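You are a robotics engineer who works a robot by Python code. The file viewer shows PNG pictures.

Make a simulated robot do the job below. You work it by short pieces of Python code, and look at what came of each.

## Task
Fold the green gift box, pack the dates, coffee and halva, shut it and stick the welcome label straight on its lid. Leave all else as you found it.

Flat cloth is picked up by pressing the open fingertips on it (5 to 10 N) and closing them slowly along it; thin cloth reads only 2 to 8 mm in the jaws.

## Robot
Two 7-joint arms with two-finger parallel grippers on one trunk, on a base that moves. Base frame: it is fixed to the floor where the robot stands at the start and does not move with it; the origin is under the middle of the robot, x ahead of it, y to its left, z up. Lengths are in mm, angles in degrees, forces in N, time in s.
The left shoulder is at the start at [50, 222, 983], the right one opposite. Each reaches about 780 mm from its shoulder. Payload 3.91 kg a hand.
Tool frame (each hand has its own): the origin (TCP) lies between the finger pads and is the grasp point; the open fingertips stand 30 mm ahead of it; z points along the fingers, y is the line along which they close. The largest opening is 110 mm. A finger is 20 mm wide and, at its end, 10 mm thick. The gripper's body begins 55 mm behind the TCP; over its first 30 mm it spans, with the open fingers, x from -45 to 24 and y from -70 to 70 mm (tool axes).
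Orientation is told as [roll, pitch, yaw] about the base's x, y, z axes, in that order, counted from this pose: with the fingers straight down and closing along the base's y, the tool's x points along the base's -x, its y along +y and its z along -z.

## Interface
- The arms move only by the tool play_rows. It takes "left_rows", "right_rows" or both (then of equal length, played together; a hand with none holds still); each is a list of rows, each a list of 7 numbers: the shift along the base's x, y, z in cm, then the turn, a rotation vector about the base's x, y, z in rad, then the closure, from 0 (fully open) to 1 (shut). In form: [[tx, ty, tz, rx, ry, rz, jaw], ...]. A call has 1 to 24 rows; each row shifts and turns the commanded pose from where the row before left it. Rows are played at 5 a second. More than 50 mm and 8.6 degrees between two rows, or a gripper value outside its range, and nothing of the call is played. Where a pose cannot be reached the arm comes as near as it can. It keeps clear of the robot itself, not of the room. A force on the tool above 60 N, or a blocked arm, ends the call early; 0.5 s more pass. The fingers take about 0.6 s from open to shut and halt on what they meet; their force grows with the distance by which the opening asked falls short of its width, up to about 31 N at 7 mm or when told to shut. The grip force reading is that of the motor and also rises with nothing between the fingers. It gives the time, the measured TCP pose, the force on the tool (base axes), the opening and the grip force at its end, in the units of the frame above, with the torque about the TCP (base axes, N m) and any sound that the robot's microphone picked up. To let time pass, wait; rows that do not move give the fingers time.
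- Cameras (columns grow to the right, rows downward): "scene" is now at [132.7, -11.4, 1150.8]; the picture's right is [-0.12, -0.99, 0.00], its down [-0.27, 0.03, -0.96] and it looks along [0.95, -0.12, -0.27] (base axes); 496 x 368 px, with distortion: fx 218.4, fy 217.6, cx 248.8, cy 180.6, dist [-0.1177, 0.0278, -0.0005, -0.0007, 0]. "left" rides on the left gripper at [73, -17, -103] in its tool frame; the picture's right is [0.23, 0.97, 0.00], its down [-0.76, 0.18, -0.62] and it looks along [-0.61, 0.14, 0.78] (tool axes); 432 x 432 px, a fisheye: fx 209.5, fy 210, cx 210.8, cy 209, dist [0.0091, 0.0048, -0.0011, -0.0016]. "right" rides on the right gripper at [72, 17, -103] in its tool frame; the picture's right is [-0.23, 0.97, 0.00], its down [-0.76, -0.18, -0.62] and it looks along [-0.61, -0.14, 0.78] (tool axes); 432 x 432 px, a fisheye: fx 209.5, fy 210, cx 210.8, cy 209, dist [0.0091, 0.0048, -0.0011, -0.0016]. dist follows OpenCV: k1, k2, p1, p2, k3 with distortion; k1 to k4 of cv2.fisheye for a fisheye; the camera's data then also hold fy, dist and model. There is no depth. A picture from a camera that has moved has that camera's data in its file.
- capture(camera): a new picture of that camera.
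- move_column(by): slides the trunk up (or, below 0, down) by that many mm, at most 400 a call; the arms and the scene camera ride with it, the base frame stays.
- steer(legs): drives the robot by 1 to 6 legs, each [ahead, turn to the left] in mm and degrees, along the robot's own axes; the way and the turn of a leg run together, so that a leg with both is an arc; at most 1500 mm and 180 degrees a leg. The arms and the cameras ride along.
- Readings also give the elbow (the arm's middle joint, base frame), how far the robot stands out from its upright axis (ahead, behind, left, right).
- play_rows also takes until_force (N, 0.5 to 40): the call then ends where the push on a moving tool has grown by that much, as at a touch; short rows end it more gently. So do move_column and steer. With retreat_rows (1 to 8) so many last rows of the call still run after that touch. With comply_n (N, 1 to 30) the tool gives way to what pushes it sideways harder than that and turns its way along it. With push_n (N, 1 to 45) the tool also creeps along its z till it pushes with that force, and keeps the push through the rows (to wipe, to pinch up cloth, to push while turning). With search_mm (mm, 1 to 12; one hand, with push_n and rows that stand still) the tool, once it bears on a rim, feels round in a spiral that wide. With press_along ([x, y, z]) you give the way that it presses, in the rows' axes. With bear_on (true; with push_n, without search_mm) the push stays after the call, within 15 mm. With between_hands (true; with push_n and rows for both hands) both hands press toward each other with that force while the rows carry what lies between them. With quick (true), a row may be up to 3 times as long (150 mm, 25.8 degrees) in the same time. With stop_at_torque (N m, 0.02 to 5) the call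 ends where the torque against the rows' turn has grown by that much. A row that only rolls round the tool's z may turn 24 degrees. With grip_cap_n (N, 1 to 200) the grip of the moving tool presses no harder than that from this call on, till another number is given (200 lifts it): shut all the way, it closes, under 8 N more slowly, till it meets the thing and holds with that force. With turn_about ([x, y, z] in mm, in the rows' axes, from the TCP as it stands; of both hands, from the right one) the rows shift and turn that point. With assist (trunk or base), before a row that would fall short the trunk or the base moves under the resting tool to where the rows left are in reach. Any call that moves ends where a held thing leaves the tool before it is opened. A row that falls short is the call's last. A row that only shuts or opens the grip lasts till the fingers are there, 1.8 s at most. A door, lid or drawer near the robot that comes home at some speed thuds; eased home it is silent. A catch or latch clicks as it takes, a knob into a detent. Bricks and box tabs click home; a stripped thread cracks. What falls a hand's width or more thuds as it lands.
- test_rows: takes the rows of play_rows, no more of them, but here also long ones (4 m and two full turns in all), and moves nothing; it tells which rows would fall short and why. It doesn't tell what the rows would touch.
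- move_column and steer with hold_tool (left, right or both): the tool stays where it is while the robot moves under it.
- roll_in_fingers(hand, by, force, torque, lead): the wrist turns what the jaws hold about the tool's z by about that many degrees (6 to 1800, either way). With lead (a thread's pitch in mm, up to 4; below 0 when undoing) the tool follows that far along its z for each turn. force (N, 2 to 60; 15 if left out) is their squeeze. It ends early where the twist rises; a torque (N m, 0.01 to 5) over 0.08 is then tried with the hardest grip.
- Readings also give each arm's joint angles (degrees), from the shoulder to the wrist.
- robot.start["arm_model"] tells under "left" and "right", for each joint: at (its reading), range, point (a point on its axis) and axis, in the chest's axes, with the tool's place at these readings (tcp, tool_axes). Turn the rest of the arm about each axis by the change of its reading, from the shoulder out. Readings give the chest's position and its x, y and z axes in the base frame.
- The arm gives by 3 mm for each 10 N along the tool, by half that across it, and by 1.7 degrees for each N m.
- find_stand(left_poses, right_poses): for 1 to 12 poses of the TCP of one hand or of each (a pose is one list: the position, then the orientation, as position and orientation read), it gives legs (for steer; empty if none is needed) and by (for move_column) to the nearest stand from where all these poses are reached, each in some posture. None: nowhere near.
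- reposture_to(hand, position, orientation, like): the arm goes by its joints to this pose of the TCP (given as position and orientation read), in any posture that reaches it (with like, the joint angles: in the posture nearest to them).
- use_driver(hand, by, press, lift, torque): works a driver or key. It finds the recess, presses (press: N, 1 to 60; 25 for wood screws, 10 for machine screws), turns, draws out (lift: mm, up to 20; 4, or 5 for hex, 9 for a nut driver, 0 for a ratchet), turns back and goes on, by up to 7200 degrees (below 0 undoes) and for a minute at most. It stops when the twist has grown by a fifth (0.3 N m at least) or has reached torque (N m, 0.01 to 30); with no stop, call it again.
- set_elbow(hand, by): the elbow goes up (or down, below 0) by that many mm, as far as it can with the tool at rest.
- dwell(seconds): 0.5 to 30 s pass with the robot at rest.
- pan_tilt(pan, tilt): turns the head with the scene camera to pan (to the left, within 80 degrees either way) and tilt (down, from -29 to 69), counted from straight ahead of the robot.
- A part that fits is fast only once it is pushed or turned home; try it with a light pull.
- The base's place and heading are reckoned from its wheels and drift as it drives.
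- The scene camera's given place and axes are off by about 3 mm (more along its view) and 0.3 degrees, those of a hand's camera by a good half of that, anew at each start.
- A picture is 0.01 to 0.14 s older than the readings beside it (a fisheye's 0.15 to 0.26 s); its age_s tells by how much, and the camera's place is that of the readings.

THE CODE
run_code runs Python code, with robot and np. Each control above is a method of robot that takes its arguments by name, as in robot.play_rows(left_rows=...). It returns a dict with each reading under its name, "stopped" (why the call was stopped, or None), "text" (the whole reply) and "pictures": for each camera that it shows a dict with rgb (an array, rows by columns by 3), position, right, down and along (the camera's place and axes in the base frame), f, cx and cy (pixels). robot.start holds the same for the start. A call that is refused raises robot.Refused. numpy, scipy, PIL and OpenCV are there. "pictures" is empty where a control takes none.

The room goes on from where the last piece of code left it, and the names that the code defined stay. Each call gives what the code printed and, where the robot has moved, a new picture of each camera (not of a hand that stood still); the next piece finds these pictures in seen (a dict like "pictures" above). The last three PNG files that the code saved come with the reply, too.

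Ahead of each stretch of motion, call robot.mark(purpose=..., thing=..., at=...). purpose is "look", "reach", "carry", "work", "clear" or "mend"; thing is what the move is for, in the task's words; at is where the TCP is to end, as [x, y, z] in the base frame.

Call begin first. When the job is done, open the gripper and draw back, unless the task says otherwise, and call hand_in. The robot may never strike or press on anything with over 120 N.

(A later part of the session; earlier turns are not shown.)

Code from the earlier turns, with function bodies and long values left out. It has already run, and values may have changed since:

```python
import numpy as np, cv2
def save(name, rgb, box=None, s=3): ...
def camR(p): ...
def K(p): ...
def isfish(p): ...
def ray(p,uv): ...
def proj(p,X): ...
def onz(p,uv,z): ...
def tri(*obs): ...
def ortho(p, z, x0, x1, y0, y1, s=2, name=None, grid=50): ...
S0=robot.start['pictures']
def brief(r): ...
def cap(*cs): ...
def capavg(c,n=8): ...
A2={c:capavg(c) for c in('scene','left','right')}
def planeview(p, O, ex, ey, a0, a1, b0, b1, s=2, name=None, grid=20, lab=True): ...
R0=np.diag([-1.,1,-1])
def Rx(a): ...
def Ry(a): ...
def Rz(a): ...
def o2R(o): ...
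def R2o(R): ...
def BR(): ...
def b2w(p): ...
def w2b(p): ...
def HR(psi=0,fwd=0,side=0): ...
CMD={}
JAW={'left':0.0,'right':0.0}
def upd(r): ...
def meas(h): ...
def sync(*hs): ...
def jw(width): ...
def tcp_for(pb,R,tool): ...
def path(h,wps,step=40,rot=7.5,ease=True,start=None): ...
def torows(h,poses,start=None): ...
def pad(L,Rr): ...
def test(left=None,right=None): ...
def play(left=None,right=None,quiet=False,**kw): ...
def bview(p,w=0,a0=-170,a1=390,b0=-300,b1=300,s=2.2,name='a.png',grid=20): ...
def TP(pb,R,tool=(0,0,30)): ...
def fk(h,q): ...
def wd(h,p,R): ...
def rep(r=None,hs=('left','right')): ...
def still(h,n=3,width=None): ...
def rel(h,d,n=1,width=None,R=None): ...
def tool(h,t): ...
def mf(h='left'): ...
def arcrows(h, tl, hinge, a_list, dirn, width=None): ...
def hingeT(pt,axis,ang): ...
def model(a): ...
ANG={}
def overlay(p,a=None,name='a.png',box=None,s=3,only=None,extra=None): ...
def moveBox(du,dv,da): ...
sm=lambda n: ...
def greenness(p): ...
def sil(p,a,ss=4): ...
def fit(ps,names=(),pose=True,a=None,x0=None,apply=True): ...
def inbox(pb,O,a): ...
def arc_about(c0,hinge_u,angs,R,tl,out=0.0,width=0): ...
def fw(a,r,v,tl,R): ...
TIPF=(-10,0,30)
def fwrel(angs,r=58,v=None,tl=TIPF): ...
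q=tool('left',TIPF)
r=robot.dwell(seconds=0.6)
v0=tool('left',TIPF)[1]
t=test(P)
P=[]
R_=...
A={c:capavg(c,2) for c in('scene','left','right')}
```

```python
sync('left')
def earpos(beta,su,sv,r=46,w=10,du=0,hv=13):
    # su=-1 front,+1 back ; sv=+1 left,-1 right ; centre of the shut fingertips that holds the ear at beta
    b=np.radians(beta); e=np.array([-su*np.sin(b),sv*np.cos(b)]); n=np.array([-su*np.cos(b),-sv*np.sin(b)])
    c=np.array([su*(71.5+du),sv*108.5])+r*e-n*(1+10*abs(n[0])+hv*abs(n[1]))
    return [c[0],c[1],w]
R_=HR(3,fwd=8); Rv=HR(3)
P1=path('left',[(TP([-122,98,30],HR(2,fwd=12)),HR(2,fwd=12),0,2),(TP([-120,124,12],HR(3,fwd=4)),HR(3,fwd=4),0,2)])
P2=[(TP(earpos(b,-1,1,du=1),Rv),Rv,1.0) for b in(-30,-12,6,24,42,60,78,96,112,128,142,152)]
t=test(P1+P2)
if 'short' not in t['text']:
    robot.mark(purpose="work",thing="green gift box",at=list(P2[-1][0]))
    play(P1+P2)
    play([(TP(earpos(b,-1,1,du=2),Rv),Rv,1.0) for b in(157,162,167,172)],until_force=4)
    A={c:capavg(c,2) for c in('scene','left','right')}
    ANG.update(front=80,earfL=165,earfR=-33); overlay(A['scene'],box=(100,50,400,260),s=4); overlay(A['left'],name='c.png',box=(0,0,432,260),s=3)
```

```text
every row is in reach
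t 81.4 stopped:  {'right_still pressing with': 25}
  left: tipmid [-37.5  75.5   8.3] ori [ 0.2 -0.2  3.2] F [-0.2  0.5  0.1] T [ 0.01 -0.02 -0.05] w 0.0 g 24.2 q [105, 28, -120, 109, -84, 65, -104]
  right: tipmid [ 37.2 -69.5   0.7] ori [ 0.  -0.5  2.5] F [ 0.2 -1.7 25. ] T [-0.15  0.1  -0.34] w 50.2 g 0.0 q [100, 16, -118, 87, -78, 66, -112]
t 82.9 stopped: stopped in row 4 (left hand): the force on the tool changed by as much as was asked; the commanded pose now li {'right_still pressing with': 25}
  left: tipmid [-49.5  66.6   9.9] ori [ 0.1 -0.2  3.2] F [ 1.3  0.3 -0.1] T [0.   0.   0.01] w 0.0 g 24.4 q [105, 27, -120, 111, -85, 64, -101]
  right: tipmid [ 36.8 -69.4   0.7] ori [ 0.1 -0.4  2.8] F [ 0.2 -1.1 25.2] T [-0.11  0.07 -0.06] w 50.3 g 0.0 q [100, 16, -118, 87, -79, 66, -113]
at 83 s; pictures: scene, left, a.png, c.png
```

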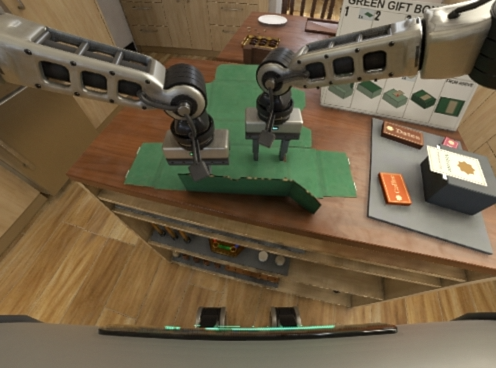

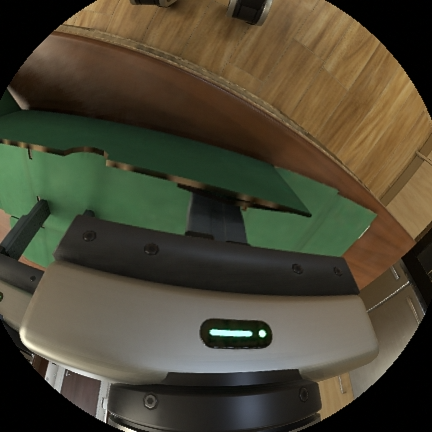

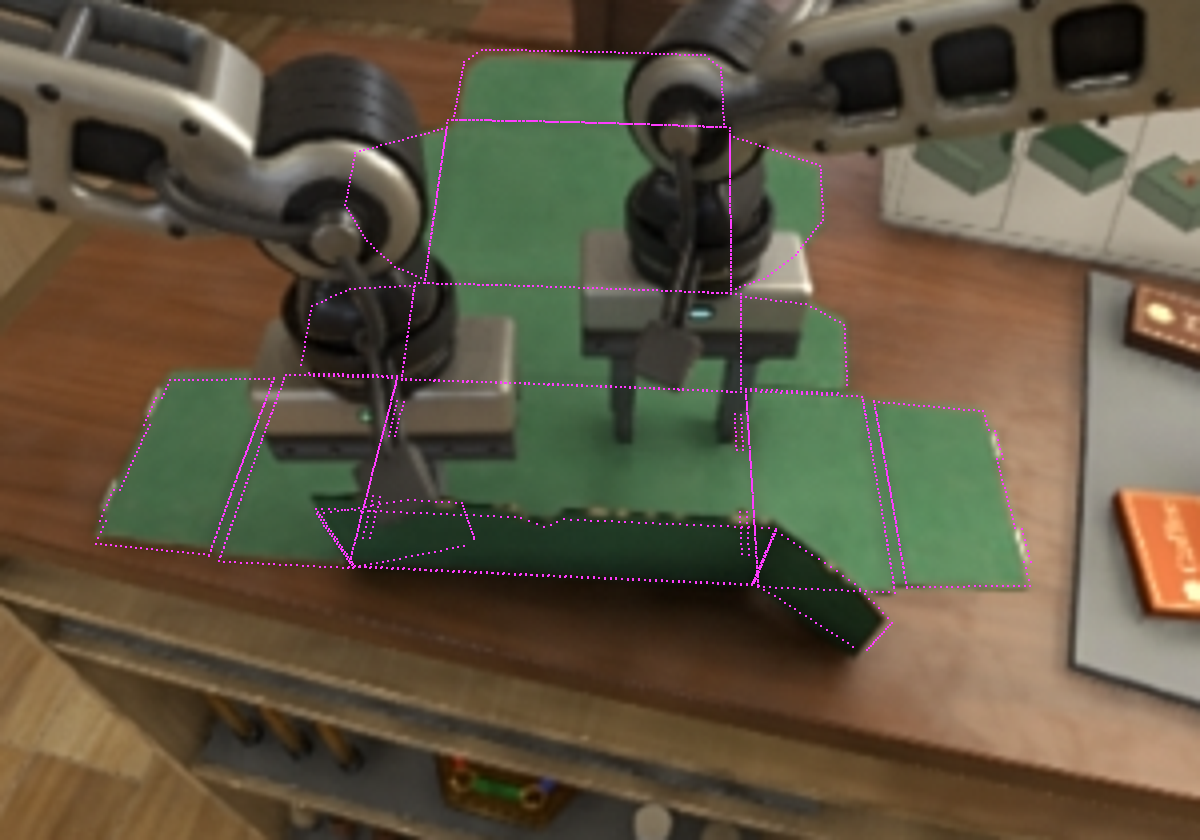

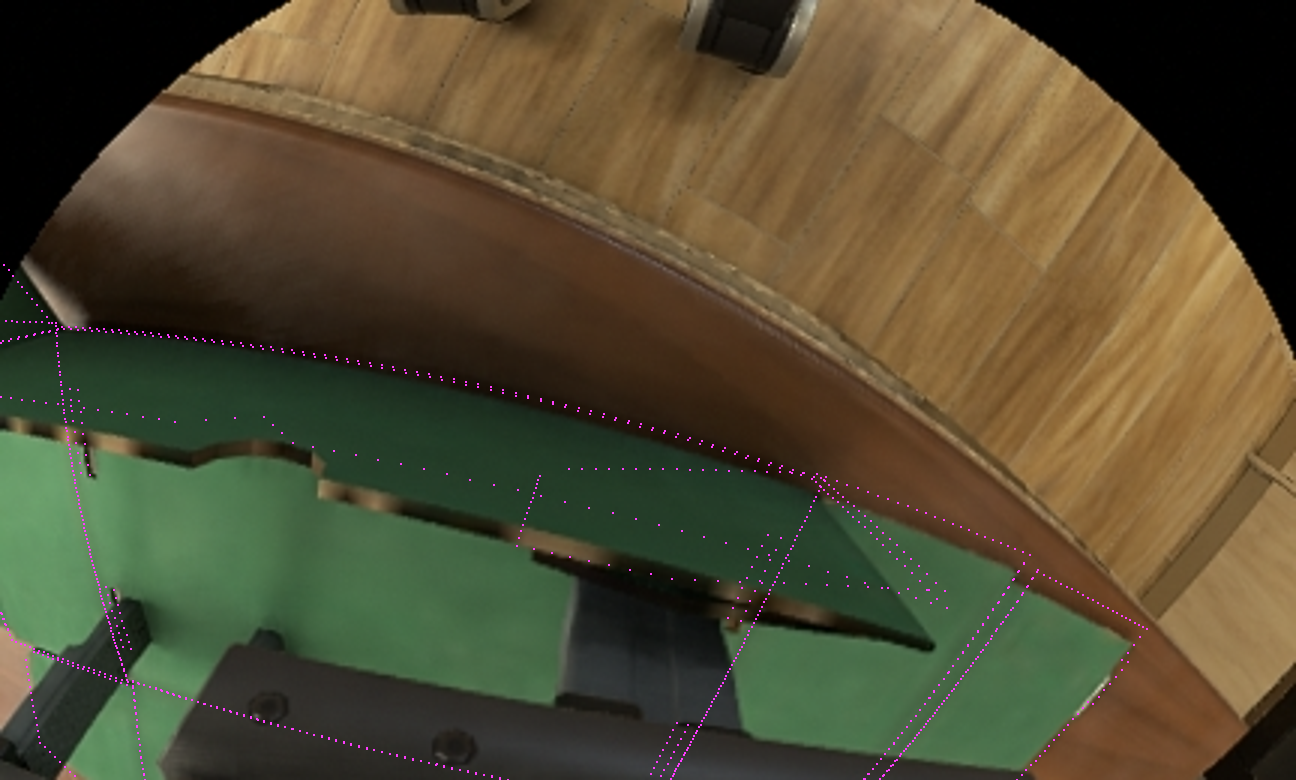

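```python
sync('left')
P=[(TP(earpos(b,-1,1,du=1,w=w_,r=r_),Rv),Rv,1.0) for b,w_,r_ in((150,10,46),(130,12,46),(108,14,46),(86,16,48),(66,18,54),(52,20,62))]
robot.mark(purpose="clear",thing="green gift box",at=list(P[-1][0]))
play(P)
A={c:capavg(c,2) for c in('scene','left','right')}
ANG.update(front=84,earfL=75,earfR=-33); fit([A['scene'],A['left'],A['right']],['back']); overlay(A['scene'],box=(100,50,400,260),s=4); overlay(A['left'],name='c.png',box=(0,0,432,260),s=3)
```

```text
t 84.5 stopped:  {'right_still pressing with': 25}
  left: tipmid [-33.8 160.5  21.5] ori [-0.1  0.3  3.1] F [ 0.2  0.2 -0.2] T [ 0.01 -0.02  0.03] w 0.0 g 23.8 q [107, 43, -122, 112, -85, 67, -116]
  right: tipmid [ 36.8 -69.4   0.7] ori [ 0.1 -0.4  2.8] F [-0.2 -0.9 24. ] T [-0.16  0.07 -0.14] w 50.3 g 0.0 q [100, 16, -118, 87, -79, 66, -113]
fit [ 4.14  0.55 -1.28] {'back': np.float64(18.1)} BOX [693.5 199.8 883. ] 9.14
at 84 s; pictures: scene, left, a.png, c.png
```

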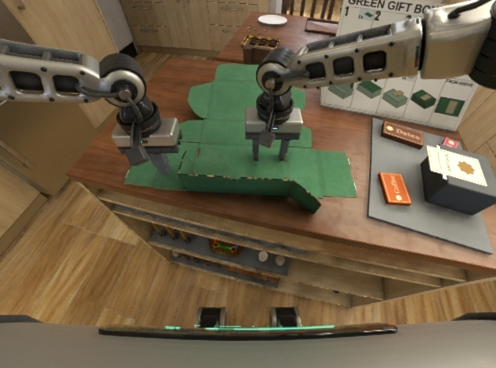

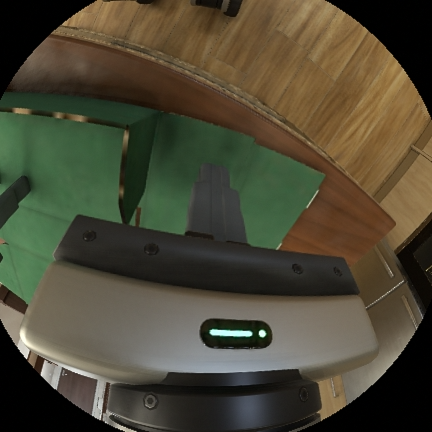

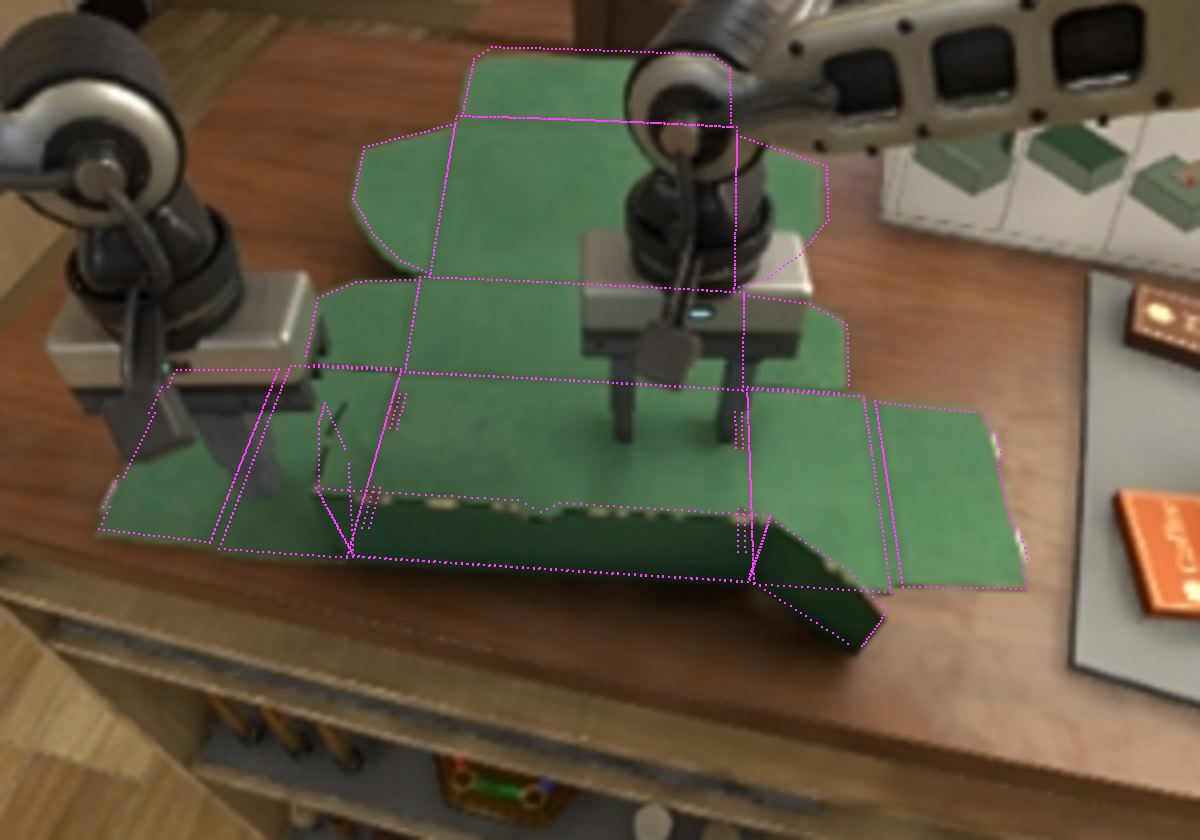

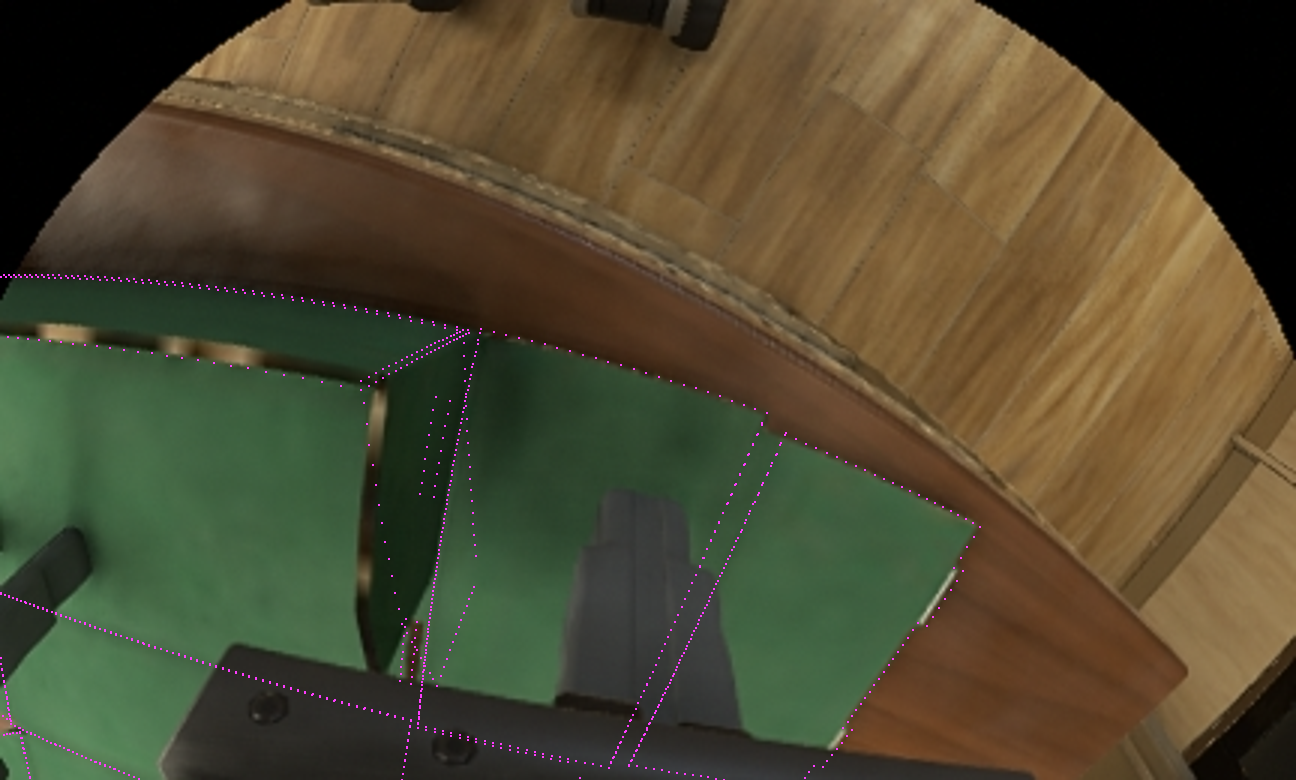

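```python
from matplotlib.path import Path as MPath
```

```text
Traceback (most recent call last):
  File "code41", line 2, in <module>
    from matplotlib.path import Path as MPath
ModuleNotFoundError: No module named 'matplotlib'
at 84 s; pictures: none, as the robot has not moved
```

```python
def boxpts(x0,x1,y0,y1,z0,z1,d=5):
    g=[np.linspace(a,b,max(2,int(np.ceil((b-a)/d))+1)) for a,b in((x0,x1),(y0,y1),(z0,z1))]
    X=np.array(np.meshgrid(*g,indexing='ij')).reshape(3,-1).T
    m=np.zeros(len(X),bool)
    for i in range(3): m|=(X[:,i]==g[i][0])|(X[:,i]==g[i][-1])
    return X[m]
def sph(c,r,n=250):
    i=np.arange(n)+.5; ph=np.arccos(1-2*i/n); th=np.pi*(1+5**.5)*i
    return np.array(c)+r*np.c_[np.cos(th)*np.sin(ph),np.sin(th)*np.sin(ph),np.cos(ph)]
def gparts(h,width):
    w=width/2; s=-1 if h=='left' else 1
    f=np.vstack([boxpts(-10,10,w,w+10,0,30,3),boxpts(-10,10,w,w+14,-44,0,4),boxpts(-12,12,w,w+15,-56,-44,4)])
    a=np.linspace(0,2*np.pi,40,endpoint=False)
    cyl=np.vstack([np.c_[42*np.cos(a),42*np.sin(a),np.full(40,z)] for z in np.arange(-106,-165,-6)])
    return {'f+':f,'f-':f*[1,-1,1],'body':np.vstack([boxpts(-24,24,-57,57,-106,-55),boxpts(-45,-24,-30,30,-106,-60)]),'wrist':np.vstack([cyl,sph([0,0,-190],55,500)]),
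            'cam':np.vstack([sph([80,19*s,-112],21,160),np.linspace([40,5*s,-125],[80,19*s,-120],10)])}
def polydist(X,V):
    n=np.zeros(3)
    for i in range(len(V)): n+=np.cross(V[i]-V[0],V[(i+1)%len(V)]-V[0])
    n/=np.linalg.norm(n); e1=V[1]-V[0]; e1/=np.linalg.norm(e1); e2=np.cross(n,e1)
    Q=np.c_[(X-V[0])@e1,(X-V[0])@e2]; W=np.c_[(V-V[0])@e1,(V-V[0])@e2]; h=(X-V[0])@n
    ins=np.zeros(len(X),bool); de=np.full(len(X),1e9)
    for i in range(len(W)):
        a,b=W[i],W[(i+1)%len(W)]; ab=b-a; L=ab@ab
        if L<1e-9: continue
        t=np.clip((Q-a)@ab/L,0,1); de=np.minimum(de,np.linalg.norm(Q-a-t[:,None]*ab,axis=1))
        if abs(ab[1])>1e-9: ins^=((a[1]>Q[:,1])!=(b[1]>Q[:,1]))&(Q[:,0]<a[0]+(Q[:,1]-a[1])*ab[0]/ab[1])
    return np.sqrt(h**2+np.where(ins,0,de)**2)
OBST={}
def clear(h,pose,a,thr=14,skip=()):
    p,R,j=pose; M,_=model(a); M={k:v for k,v in M.items() if not k.startswith('slot')}; M.update({k:w2b(v) for k,v in OBST.items()}); out=[]
    for pn,X in gparts(h,110*(1-j)).items():
        Xb=w2b(X@R.T+p); lo,hi=Xb.min(0)-thr,Xb.max(0)+thr
        if Xb[:,2].min()+2.3<thr*0.6: out.append(f"{pn}/table {Xb[:,2].min()+2.3:.0f}")
        for k,V in M.items():
            if k in skip or (V.max(0)<lo).any() or (V.min(0)>hi).any(): continue
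            d=polydist(Xb,V).min()
            if d<thr: out.append(f"{pn}/{k} {d:.0f}")
    return ', '.join(out)
# card (top corners triangulated), label holder
print(tri((S0['scene'],(212.3,120.3)),(A2['scene'],(337,34))),tri((S0['scene'],(303.5,121.3)),(A2['scene'],(487,53))))
ANG.update(front=84,earfL=87,earfR=-33,back=17)
def HY(gam,side,psi=0): return BR()@Rz(gam)@Rx(side)@Rz(psi)@R0
def flappose(th,r,gam,lean,v=165,extra=0):
    t=np.radians(th); n=np.array([-np.sin(t),0,np.cos(t)]); d=1+10*np.sin(t)+(12 if th<90 else 19)*abs(np.cos(t))+extra
    R=HY(gam,-lean); A_=np.array([71.5,v,-1])+r*np.array([np.cos(t),0,np.sin(t)])-n*d
    return (TP(A_,R,(0,0,10)),R,1.0)
pl=[(17,150,40,57),(24,150,37,58),(32,150,32,59),(41,150,26,60),(50,152,20,60),(59,154,14,60),(68,156,10,60),(76,158,8,60)]
for x in pl:
    q=flappose(*x); print(x,round(wd('left',q[0],q[1])),clear('left',q,{**ANG,'back':x[0]}),'|',clear('right',(*meas('right'),JAW['right']),{**ANG,'back':x[0]},skip=('base','sideR')))
```

```text
(array([1126.0500236 ,   24.91146669, 1148.09840588]), [array([ 0.5, -0.4]), array([-1. ,  0.6])]) (array([1145.12119422, -396.2335966 , 1142.75578289]), [array([ 0., -0.]), array([-0.1,  0. ])])
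(17, 150, 40, 57) 548 f+/flapL 5, f-/flapL 0 | f+/table 3, f-/table 3
(24, 150, 37, 58) 547 f+/flapL 5, f-/flapL 0 | f+/table 3, f-/table 3
(32, 150, 32, 59) 549 f+/flapL 5, f-/flapL 0 | f+/table 3, f-/table 3
(41, 150, 26, 60) 551 f+/flapL 6, f-/flapL 0 | f+/table 3, f-/table 3
(50, 152, 20, 60) 552 f+/flapL 6, f-/flapL 0 | f+/table 3, f-/table 3
(59, 154, 14, 60) 551 f+/flapL 6, f-/flapL 0 | f+/table 3, f-/table 3
(68, 156, 10, 60) 542 f+/flapL 5, f-/flapL 0 | f+/table 3, f-/table 3
(76, 158, 8, 60) 527 f+/flapL 4, f-/flapL 1 | f+/table 3, f-/table 3, body/lid 12, body/flapR 14
at 84 s; pictures: none, as the robot has not moved
```

```python
Rh=HR(-90,side=27)
hold=(TP([0,-214,4.5],Rh),Rh,jw(96))
sync('right'); CMD['right']=(CMD['right'][0]+np.array([0,0,-6.]),CMD['right'][1])
PR=path('right',[(TP([33,-72,16],HR(2)),HR(2),50,2),(TP([8,-160,26],HR(-45,side=13)),HR(-45,side=13),50,6),(TP([0,-212,18],Rh),Rh,96,6),(TP([0,-214,11],Rh),Rh,96,1)])
pl=[(17,172,46,58),(23,167,42,58),(30,162,37,59),(38,157,31,60),(46,152,25,60),(55,147,19,60),(64,143,13,60),(73,141,9,60),(82,141,6,60),(91,141,4,60),(100,141,2,58),(109,141,0,55),(118,141,0,50)]
PF=[flappose(*x) for x in pl]
q0=flappose(17,172,46,58,extra=4); pre=(q0[0]-q0[1][:,2]*42+np.array([0,0,-12.]),q0[1],1.0)
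Rm=HY(22,-28)
PL=path('left',[(TP([70,215,40],Rm),Rm,0,5),(pre[0]+BR()@np.array([-20,8,12.]),HY(42,-54),0,5),(pre[0],pre[1],0,1),(q0[0]-q0[1][:,2]*15+np.array([0,0,-6.]),q0[1],0,2),(q0[0],q0[1],0,1)])
for q in PL: print(round(wd('left',q[0],q[1])),clear('left',q,ANG))
print('--')
for x,q in zip(pl,PF): print(x,round(wd('left',q[0],q[1])),clear('left',q,{**ANG,'back':x[0]}))
print('--')
for q in PR: print(clear('right',q,ANG,skip=('base',)))
for b in(90,110,120,130,140,150,160): print(b,clear('right',hold,{**ANG,'back':b},thr=25,skip=('inR','brR','sideR')))
test(PL,PR); test(PL[::2]+PF)
```

```text
378 
396 
416 
436 
457 
470 
483 
496 
510 
523 f+/flapL 13, f-/flapL 12
532 f+/flapL 13, f-/flapL 6
539 f+/flapL 11, f-/flapL 4
546 f+/flapL 10, f-/flapL 2
553 f+/flapL 6, f-/flapL 0
--
(17, 172, 46, 58) 551 f+/flapL 3, f-/flapL 0
(23, 167, 42, 58) 549 f+/flapL 4, f-/flapL 0
(30, 162, 37, 59) 547 f+/flapL 4, f-/flapL 0
(38, 157, 31, 60) 546 f+/flapL 5, f-/flapL 0
(46, 152, 25, 60) 546 f+/flapL 6, f-/flapL 0
(55, 147, 19, 60) 542 f+/flapL 6, f-/flapL 0
(64, 143, 13, 60) 539 f+/flapL 5, f-/flapL 0
(73, 141, 9, 60) 529 f+/flapL 5, f-/flapL 0
(82, 141, 6, 60) 516 f+/flapL 3, f-/flapL 1
(91, 141, 4, 60) 500 f+/flapL 2, f-/flapL 2
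(100, 141, 2, 58) 486 f+/flapL 2, f-/flapL 4
(109, 141, 0, 55) 470 f+/flapL 2, f-/flapL 4
(118, 141, 0, 50) 448 f+/flapL 1, f-/flapL 5
--
f+/table 8, f-/table 8, f-/sideR 8










f-/inR 14
f-/inR 13
f-/inR 13
f-/inR 13
f+/inR 13, f-/inR 13
f+/inR 6, f-/inR 6
90 f+/table 2, f-/table 2
110 f+/table 2, f-/table 2, cam/flapR 21
120 f+/table 2, f-/table 2
130 f+/table 2, f-/table 2
140 f+/table 2, f-/table 2
150 f+/table 2, f-/table 2
160 f+/table 2, f-/table 2
every row is in reach
every row is in reach
at 84 s; pictures: scene
```

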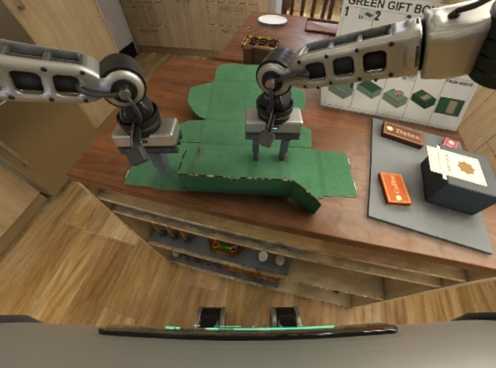

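```python
sync('left')
q0=flappose(17.5,170,46,58,extra=3); pre=(q0[0]-q0[1][:,2]*45+np.array([0,0,-22.]),q0[1],1.0)
PL=path('left',[(TP([70,215,40],Rm),Rm,0,5),(pre[0]+BR()@np.array([-20,8,14.]),HY(42,-54),0,5),(pre[0],pre[1],0,1),(q0[0]-q0[1][:,2]*15+np.array([0,0,-9.]),q0[1],0,2),(q0[0],q0[1],0,1)])
print([clear('left',q,ANG) for q in PL[-5:]])
robot.mark(purpose="reach",thing="green gift box",at=list(PL[-1][0]))
play(PL); sync('left')
A={c:capavg(c,2) for c in('scene','left')}
overlay(A['left'],name='c.png',box=(0,0,432,300),s=3)
```

```text
['f-/flapL 11', 'f-/flapL 11', 'f+/flapL 14, f-/flapL 7', 'f+/flapL 10, f-/flapL 3', 'f+/flapL 4, f-/flapL 0']
t 87.7 stopped:  {'right_still pressing with': 25}
  left: tipmid [249.9 156.6  21.3] ori [-58.1  -0.3  46. ] F [-1.2  2.5 -0.1] T [-0.02  0.   -0.03] w 0.0 g 24.7 q [73, 32, -89, 49, -42, 32, -157]
  right: tipmid [ 34.7 -69.    0.7] ori [ 0.1 -0.4  3.7] F [ 1.9 -2.3 24.9] T [-0.19  0.05 -0.3 ] w 50.3 g 0.0 q [100, 16, -118, 87, -78, 66, -113]
at 88 s; pictures: scene, left, c.png
```

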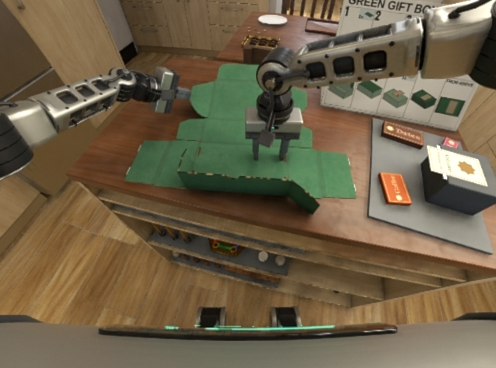

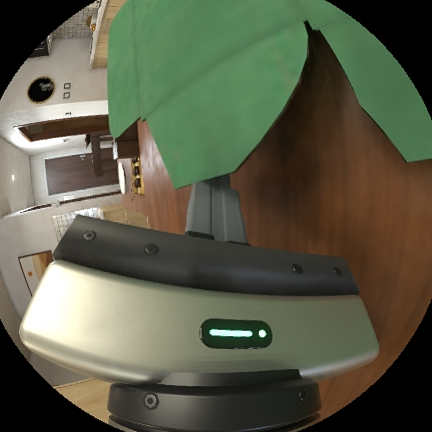

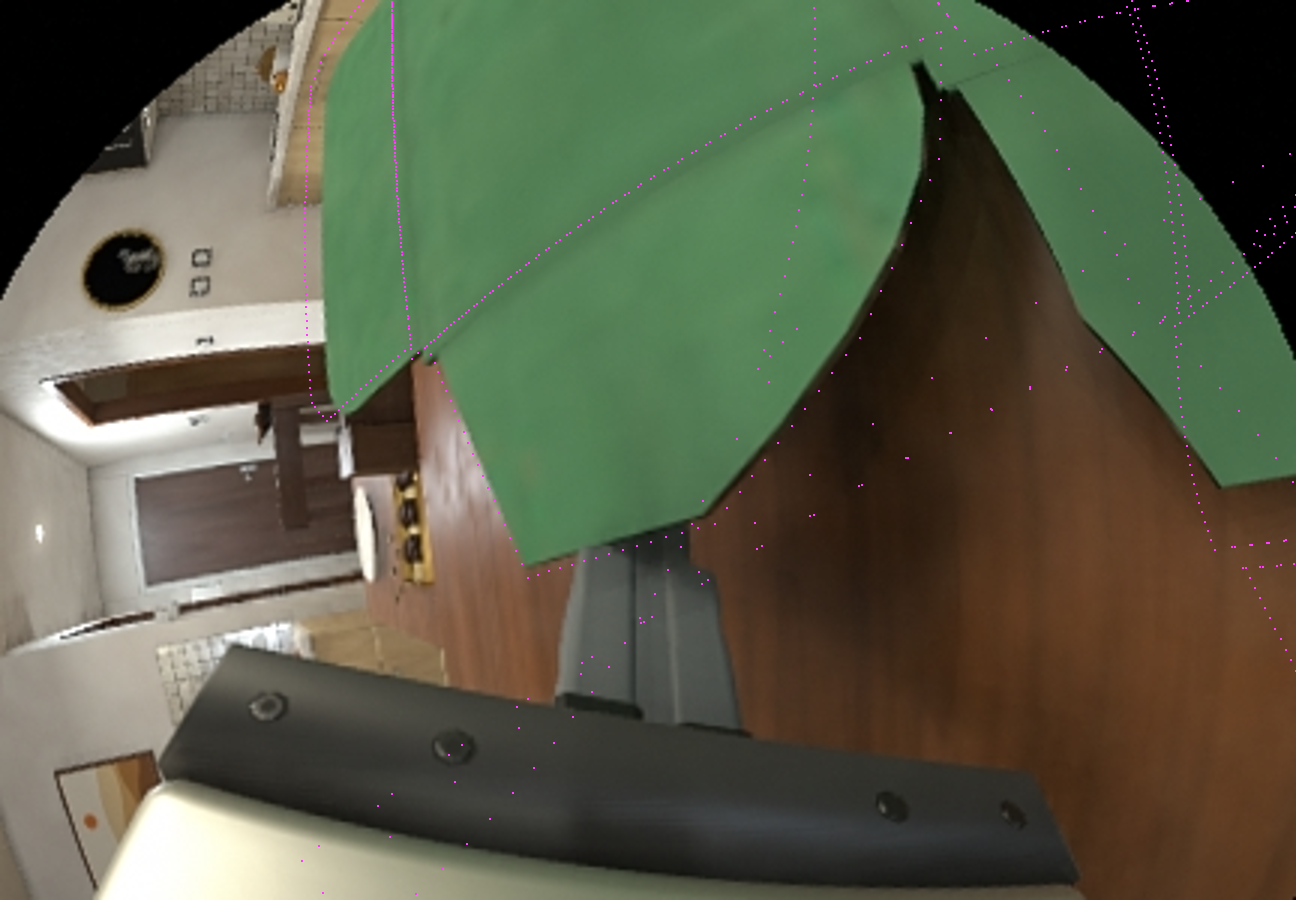

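```python
A={c:capavg(c,2) for c in('scene','left','right')}
fit([A['scene'],A['left'],A['right']],['back','lid','flapL'])
overlay(A['scene'],box=(100,50,400,260),s=4); overlay(A['left'],name='c.png',box=(0,0,432,300),s=3); rep()
```

```text
fit [ 3.64  3.   -1.46] {'back': np.float64(14.6), 'lid': np.float64(1.4), 'flapL': np.float64(1.5)} BOX [696.6 203.3 883. ] 7.68
  left: tipmid [242.3 159.8  21.3] ori [-58.1  -0.3  47.4] F [-1.3  2.5 -0.1] T [-0.02  0.   -0.03] w 0.0 g 24.7 q [73, 32, -89, 49, -42, 32, -157]
  right: tipmid [ 32.9 -71.2   0.7] ori [ 0.1 -0.4  5.1] F [ 1.9 -2.3 24.9] T [-0.2   0.05 -0.3 ] w 50.3 g 0.0 q [100, 16, -118, 87, -78, 66, -113]
at 88 s; pictures: a.png, c.png
```

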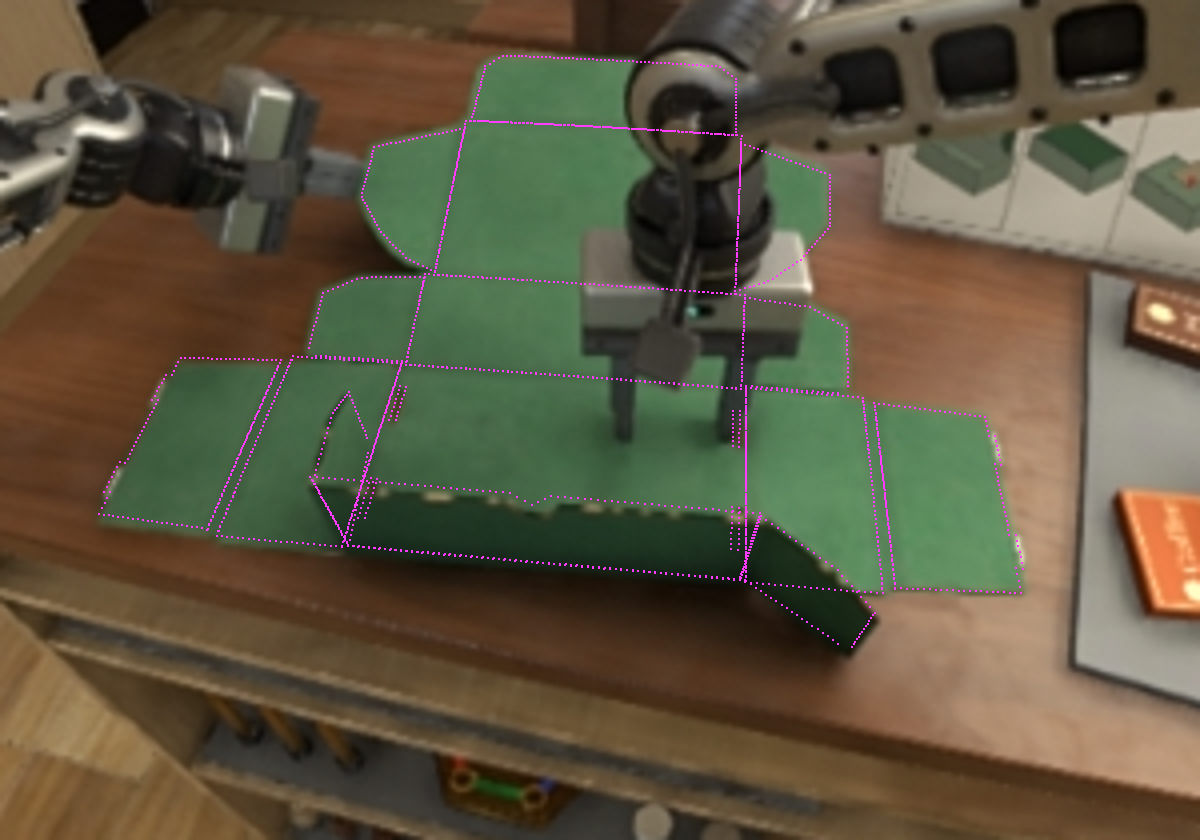

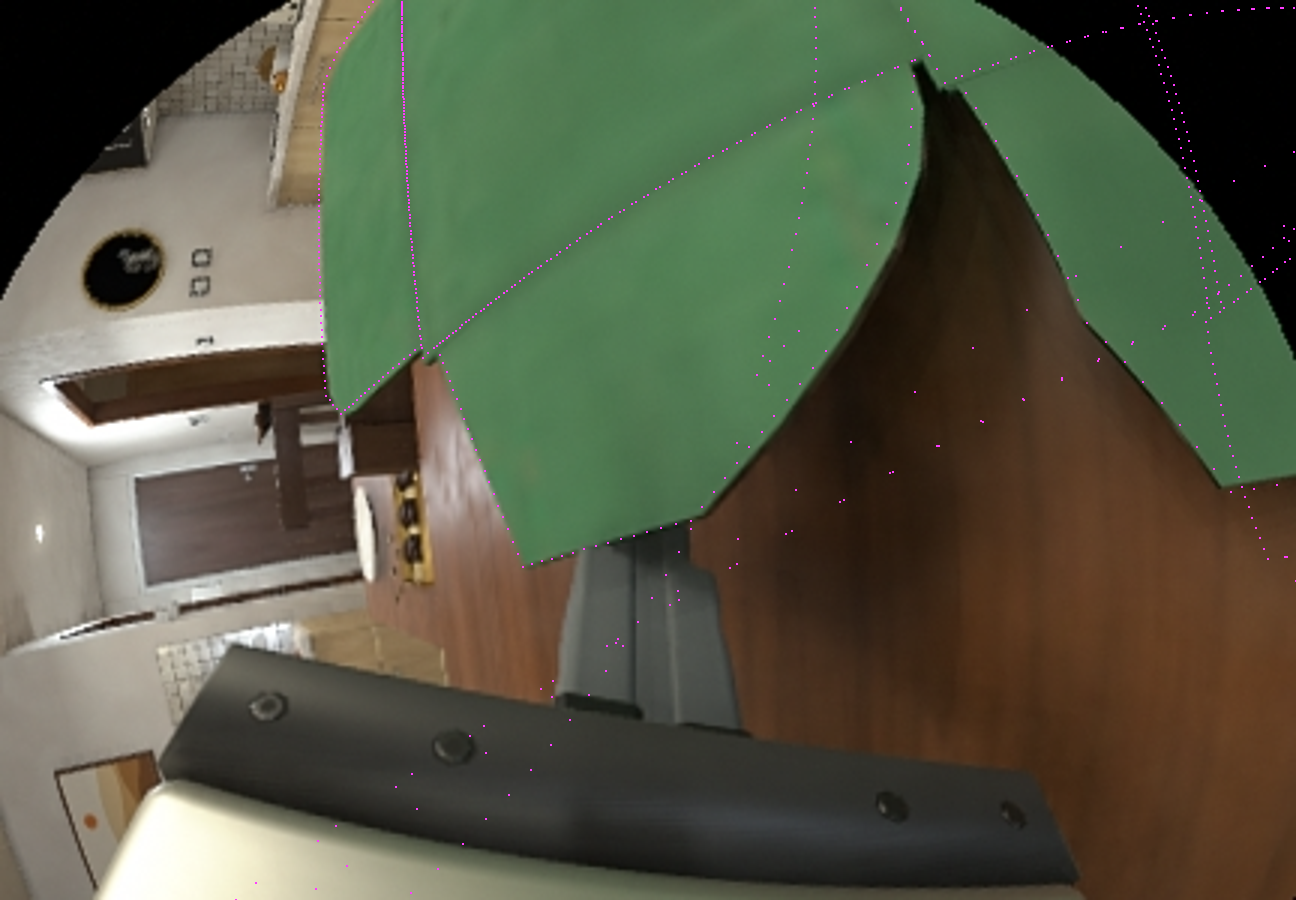

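```python
sync('left'); p,R_=CMD['left']
PL=path('left',[(p+np.array([0,0,-3.5])-R_[:,2]*1,None,0,1),(p+np.array([0,0,-3.])+R_[:,2]*7+BR()@np.array([-6,-5,0.]),None,0,2)])
Rh=HR(-90,side=27)
sync('right'); CMD['right']=(CMD['right'][0]+np.array([0,0,-4.]),CMD['right'][1])
PR=path('right',[(TP([32,-73,16],HR(4)),HR(4),50,2),(TP([8,-160,28],HR(-45,side=13)),HR(-45,side=13),50,6),(TP([0,-212,20],Rh),Rh,96,6),(TP([0,-214,13],Rh),Rh,96,1)])
print([clear('left',q,ANG) for q in PL])
robot.mark(purpose="reach",thing="green gift box",at=list(PR[-1][0]))
play(PL,quiet=True)
play(right=PR); sync()
A={c:capavg(c,2) for c in('scene','left','right')}
fit([A['scene'],A['left'],A['right']],['back','tilt'])
overlay(A['scene'],box=(100,50,400,260),s=4); overlay(A['right'],name='c.png',box=(0,0,432,300),s=3); rep()
```

```text
['f+/flapL 8, f-/flapL 1', 'f+/flapL 5, f-/flapL 0', 'f+/flapL 3, f-/flapL 0']
t 92.5 stopped:  
  left: tipmid [243.  147.9  13.8] ori [-58.   -0.2  47.3] F [ 0.2  0.4 -0.1] T [-0.01  0.04 -0.04] w 0.0 g 24.2 q [73, 31, -91, 49, -40, 30, -158]
  right: tipmid [  -2.7 -213.9    4.3] ori [  0.1  27.5 -89.6] F [0.3 1.3 2.7] T [ 0.04  0.16 -0.06] w 96.2 g 0.0 q [102, 60, -124, 110, -70, 46, -50]
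fit [-1.37 -5.2  -1.92] {'back': np.float64(11.8), 'tilt': np.float64(-0.6)} BOX [695.9 198.  883. ] 5.76
  left: tipmid [239.1 161.3  13.8] ori [-58.   -0.2  49.2] F [ 0.1  0.4 -0.1] T [-0.02  0.04 -0.04] w 0.0 g 24.2 q [73, 31, -91, 49, -40, 30, -158]
  right: tipmid [   5.7 -208.6    4.3] ori [  0.1  27.5 -87.7] F [0.2 1.3 2.7] T [ 0.04  0.16 -0.06] w 96.2 g 0.0 q [102, 60, -124, 110, -70, 46, -50]
at 93 s; pictures: scene, right, left, a.png, c.png
```

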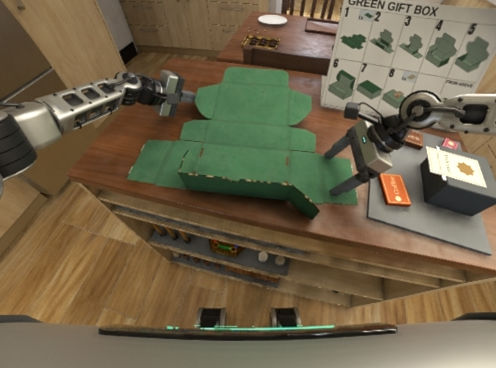

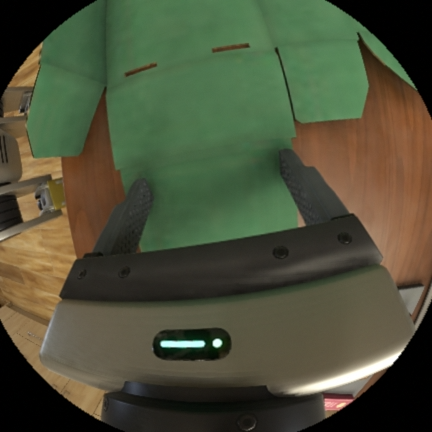

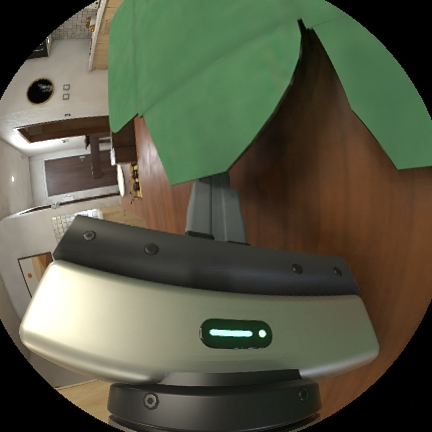

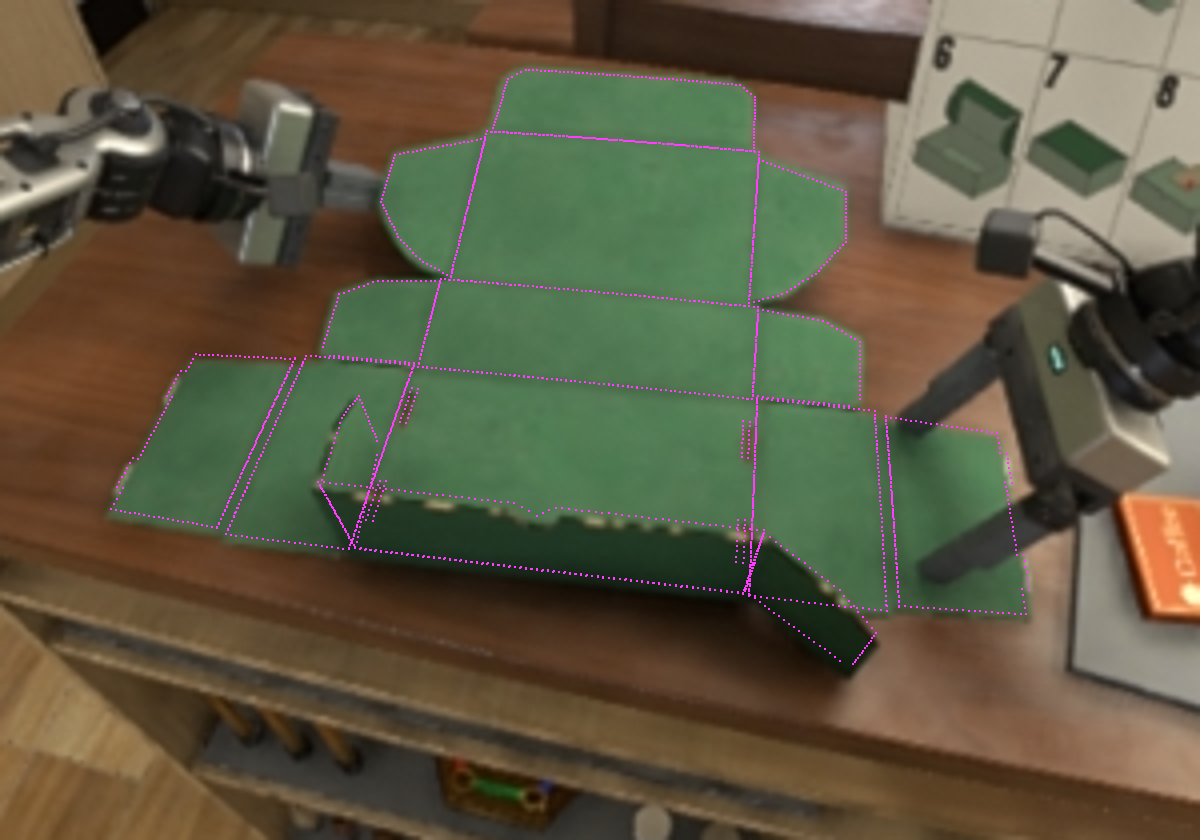

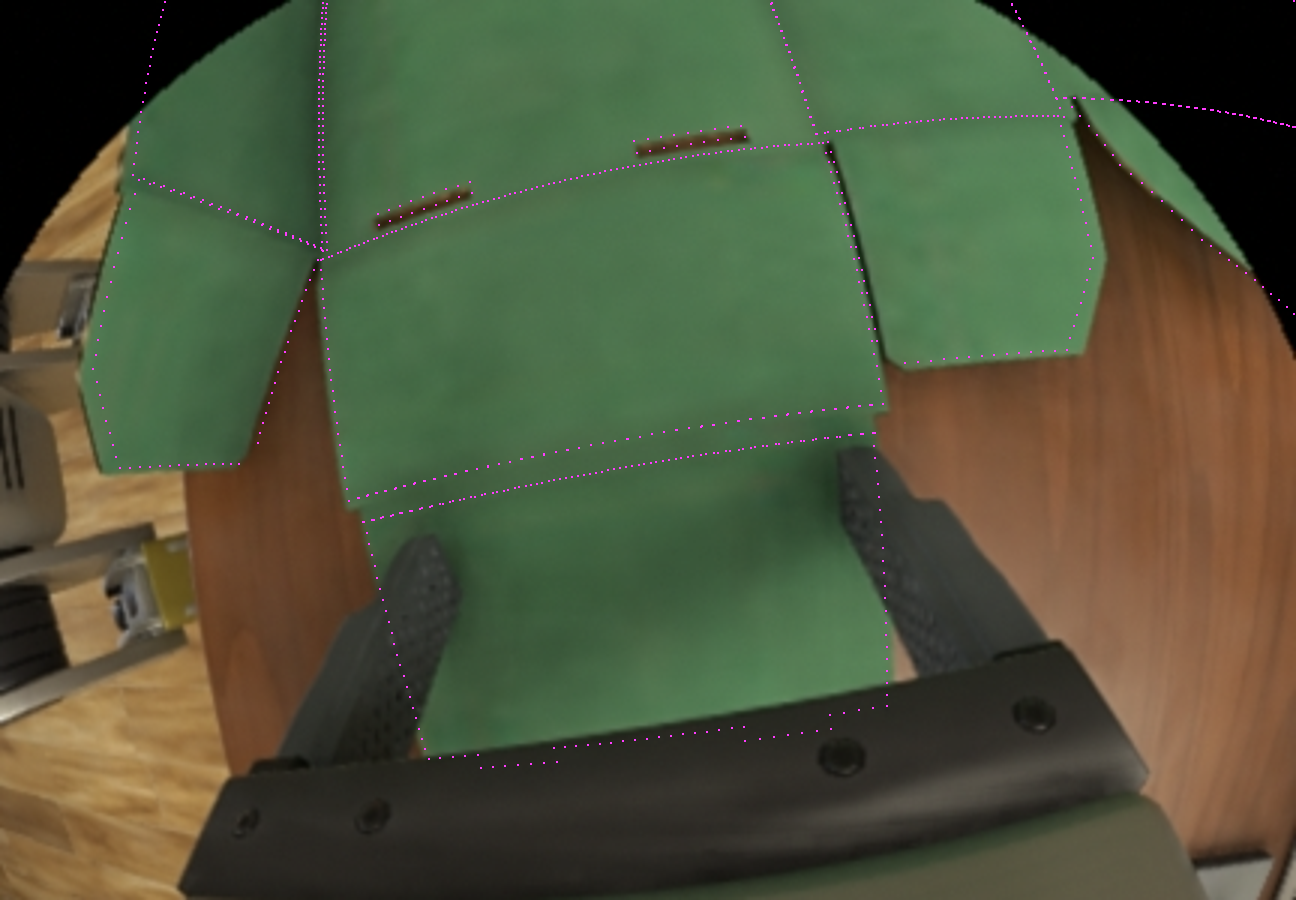

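```python
def touch_angle(h,pose,a,key,panels,lo,hi):
    # largest-first scan: angle at which the panels just rest on the fingers; gives the touching tool point
    p,R,j=pose; g=gparts(h,110*(1-j)); X=np.vstack([g['f+'],g['f-']]); Xb=w2b(X@R.T+p)
    for t in np.arange(hi,lo,-0.4*np.sign(hi-lo)):
        M,_=model({**a,key:t})
        for k in panels:
            d=polydist(Xb,M[k]); i=d.argmin()
            if d[i]<1.8: return round(t,1),k,np.round(X[i]).tolist(),np.round(Xb[i]).tolist()
ANG.update(tilt=0,back=12,lid=0,flapL=0)
print(touch_angle('left',(*meas('left'),1.0),ANG,'back',['flapL'],0,40))
pl=[(15,164,46,58,173),(21,162,42,58,172.5),(28,159,37,59,171.5),(36,155,31,60,170),(45,151,25,60,168),(54,147,19,60,166),(63,143,13,60,165),(72,141,9,60,164),(81,141,6,60,163),(90,141,4,60,162),(99,141,2,58,161),(108,141,0,55,160),(117,141,0,50,158)]
PF=[flappose(*x) for x in pl]
print(w2b(meas('left')[0]),w2b(PF[0][0]))
for x,q in zip(pl,PF): print(x,round(wd('left',q[0],q[1])),touch_angle('left',q,ANG,'back',['flapL'],x[0]-15,x[0]+15),clear('left',q,{**ANG,'back':x[0]},skip=('flapL',)))
```

```text
(np.float64(16.8), 'flapL', [10.0, -14.0, -4.0], [216.0, 168.0, 44.0])
[219.82619425 177.83272849  29.7       ] [227.74018006 178.89103709  32.08343779]
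(15, 164, 46, 58, 173) 565 (np.float64(16.4), 'flapL', [10.0, -14.0, 0.0], [226.0, 167.0, 44.0]) 
(21, 162, 42, 58, 172.5) 565 (np.float64(22.0), 'flapL', [10.0, -14.0, 0.0], [220.0, 167.0, 59.0]) 
(28, 159, 37, 59, 171.5) 566 (np.float64(29.0), 'flapL', [10.0, -14.0, 0.0], [211.0, 167.0, 76.0]) 
(36, 155, 31, 60, 170) 567 (np.float64(37.0), 'flapL', [10.0, -14.0, 0.0], [197.0, 166.0, 94.0]) 
(45, 151, 25, 60, 168) 564 (np.float64(46.0), 'flapL', [10.0, -14.0, 0.0], [180.0, 165.0, 111.0]) 
(54, 147, 19, 60, 166) 561 (np.float64(55.4), 'flapL', [10.0, -14.0, -4.0], [160.0, 168.0, 128.0]) 
(63, 143, 13, 60, 165) 558 (np.float64(63.6), 'flapL', [10.0, -14.0, 0.0], [140.0, 164.0, 137.0]) 
(72, 141, 9, 60, 164) 548 (np.float64(72.6), 'flapL', [10.0, -14.0, -4.0], [118.0, 167.0, 148.0]) 
(81, 141, 6, 60, 163) 535 (np.float64(81.2), 'flapL', [10.0, -14.0, -4.0], [96.0, 167.0, 155.0]) 
(90, 141, 4, 60, 162) 518 (np.float64(89.8), 'flapL', [10.0, -8.0, 0.0], [72.0, 166.0, 151.0]) 
(99, 141, 2, 58, 161) 503 (np.float64(98.4), 'flapL', [10.0, 10.0, 30.0], [54.0, 149.0, 121.0]) 
(108, 141, 0, 55, 160) 488 (np.float64(107.8), 'flapL', [10.0, 10.0, 30.0], [34.0, 149.0, 118.0]) 
(117, 141, 0, 50, 158) 464 (np.float64(117.2), 'flapL', [10.0, 10.0, 30.0], [14.0, 149.0, 113.0])
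at 93 s; pictures: none, as the robot has not moved
```

```python
DOWN=[0.,0.,-1.]
pl=[(16,160,47,58,175),(22,159,44,58,176),(29,157,39,59,175),(37,154,33,60,173.5),(45,151,27,60,171),(54,147,21,60,169),(63,143,15,60,167),(72,141,10,60,165),(81,141,6,60,163),(90,141,4,60,162)]
PF=[flappose(*x) for x in pl]
t=test(PF)
if 'short' not in t['text']:
    robot.mark(purpose="work",thing="green gift box",at=list(PF[-1][0]))
    play(right=still('right',4),push_n=28,bear_on=True,press_along=DOWN,quiet=True)
    play(PF+[PF[-1]]*2); print(mf())
    A={c:capavg(c,2) for c in('scene','left','right')}
    ANG.update(back=88); fit([A['scene'],A['right']],['back'])
    overlay(A['scene'],box=(100,0,400,260),s=4)
```

```text
every row is in reach
t 96.0 stopped:  {'left_mean force': [1.24, 1.48, 1.21], 'right_mean force': [-3.33, -5.79, 26.8], 'right_still pressing with': 28}
  left: tipmid [ 83.1 144.6 130.5] ori [-60.    0.    4.1] F [0.5 1.5 0.8] T [-0.   -0.02  0.06] w 0.0 g 24.4 q [74, 44, -72, 64, -44, 78, -171]
  right: tipmid [   4.7 -209.4    3. ] ori [  0.   27.7 -87.6] F [-4.5 -6.2 26.7] T [-0.07  0.42  0.09] w 96.2 g 0.1 q [101, 60, -123, 109, -69, 46, -50]
[1.38228288 1.34807049 1.21      ]
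fit [-2.92 -1.58  0.19] {'back': np.float64(88.4)} BOX [693.2 196.1 883. ] 5.95
at 96 s; pictures: scene, left, a.png
```

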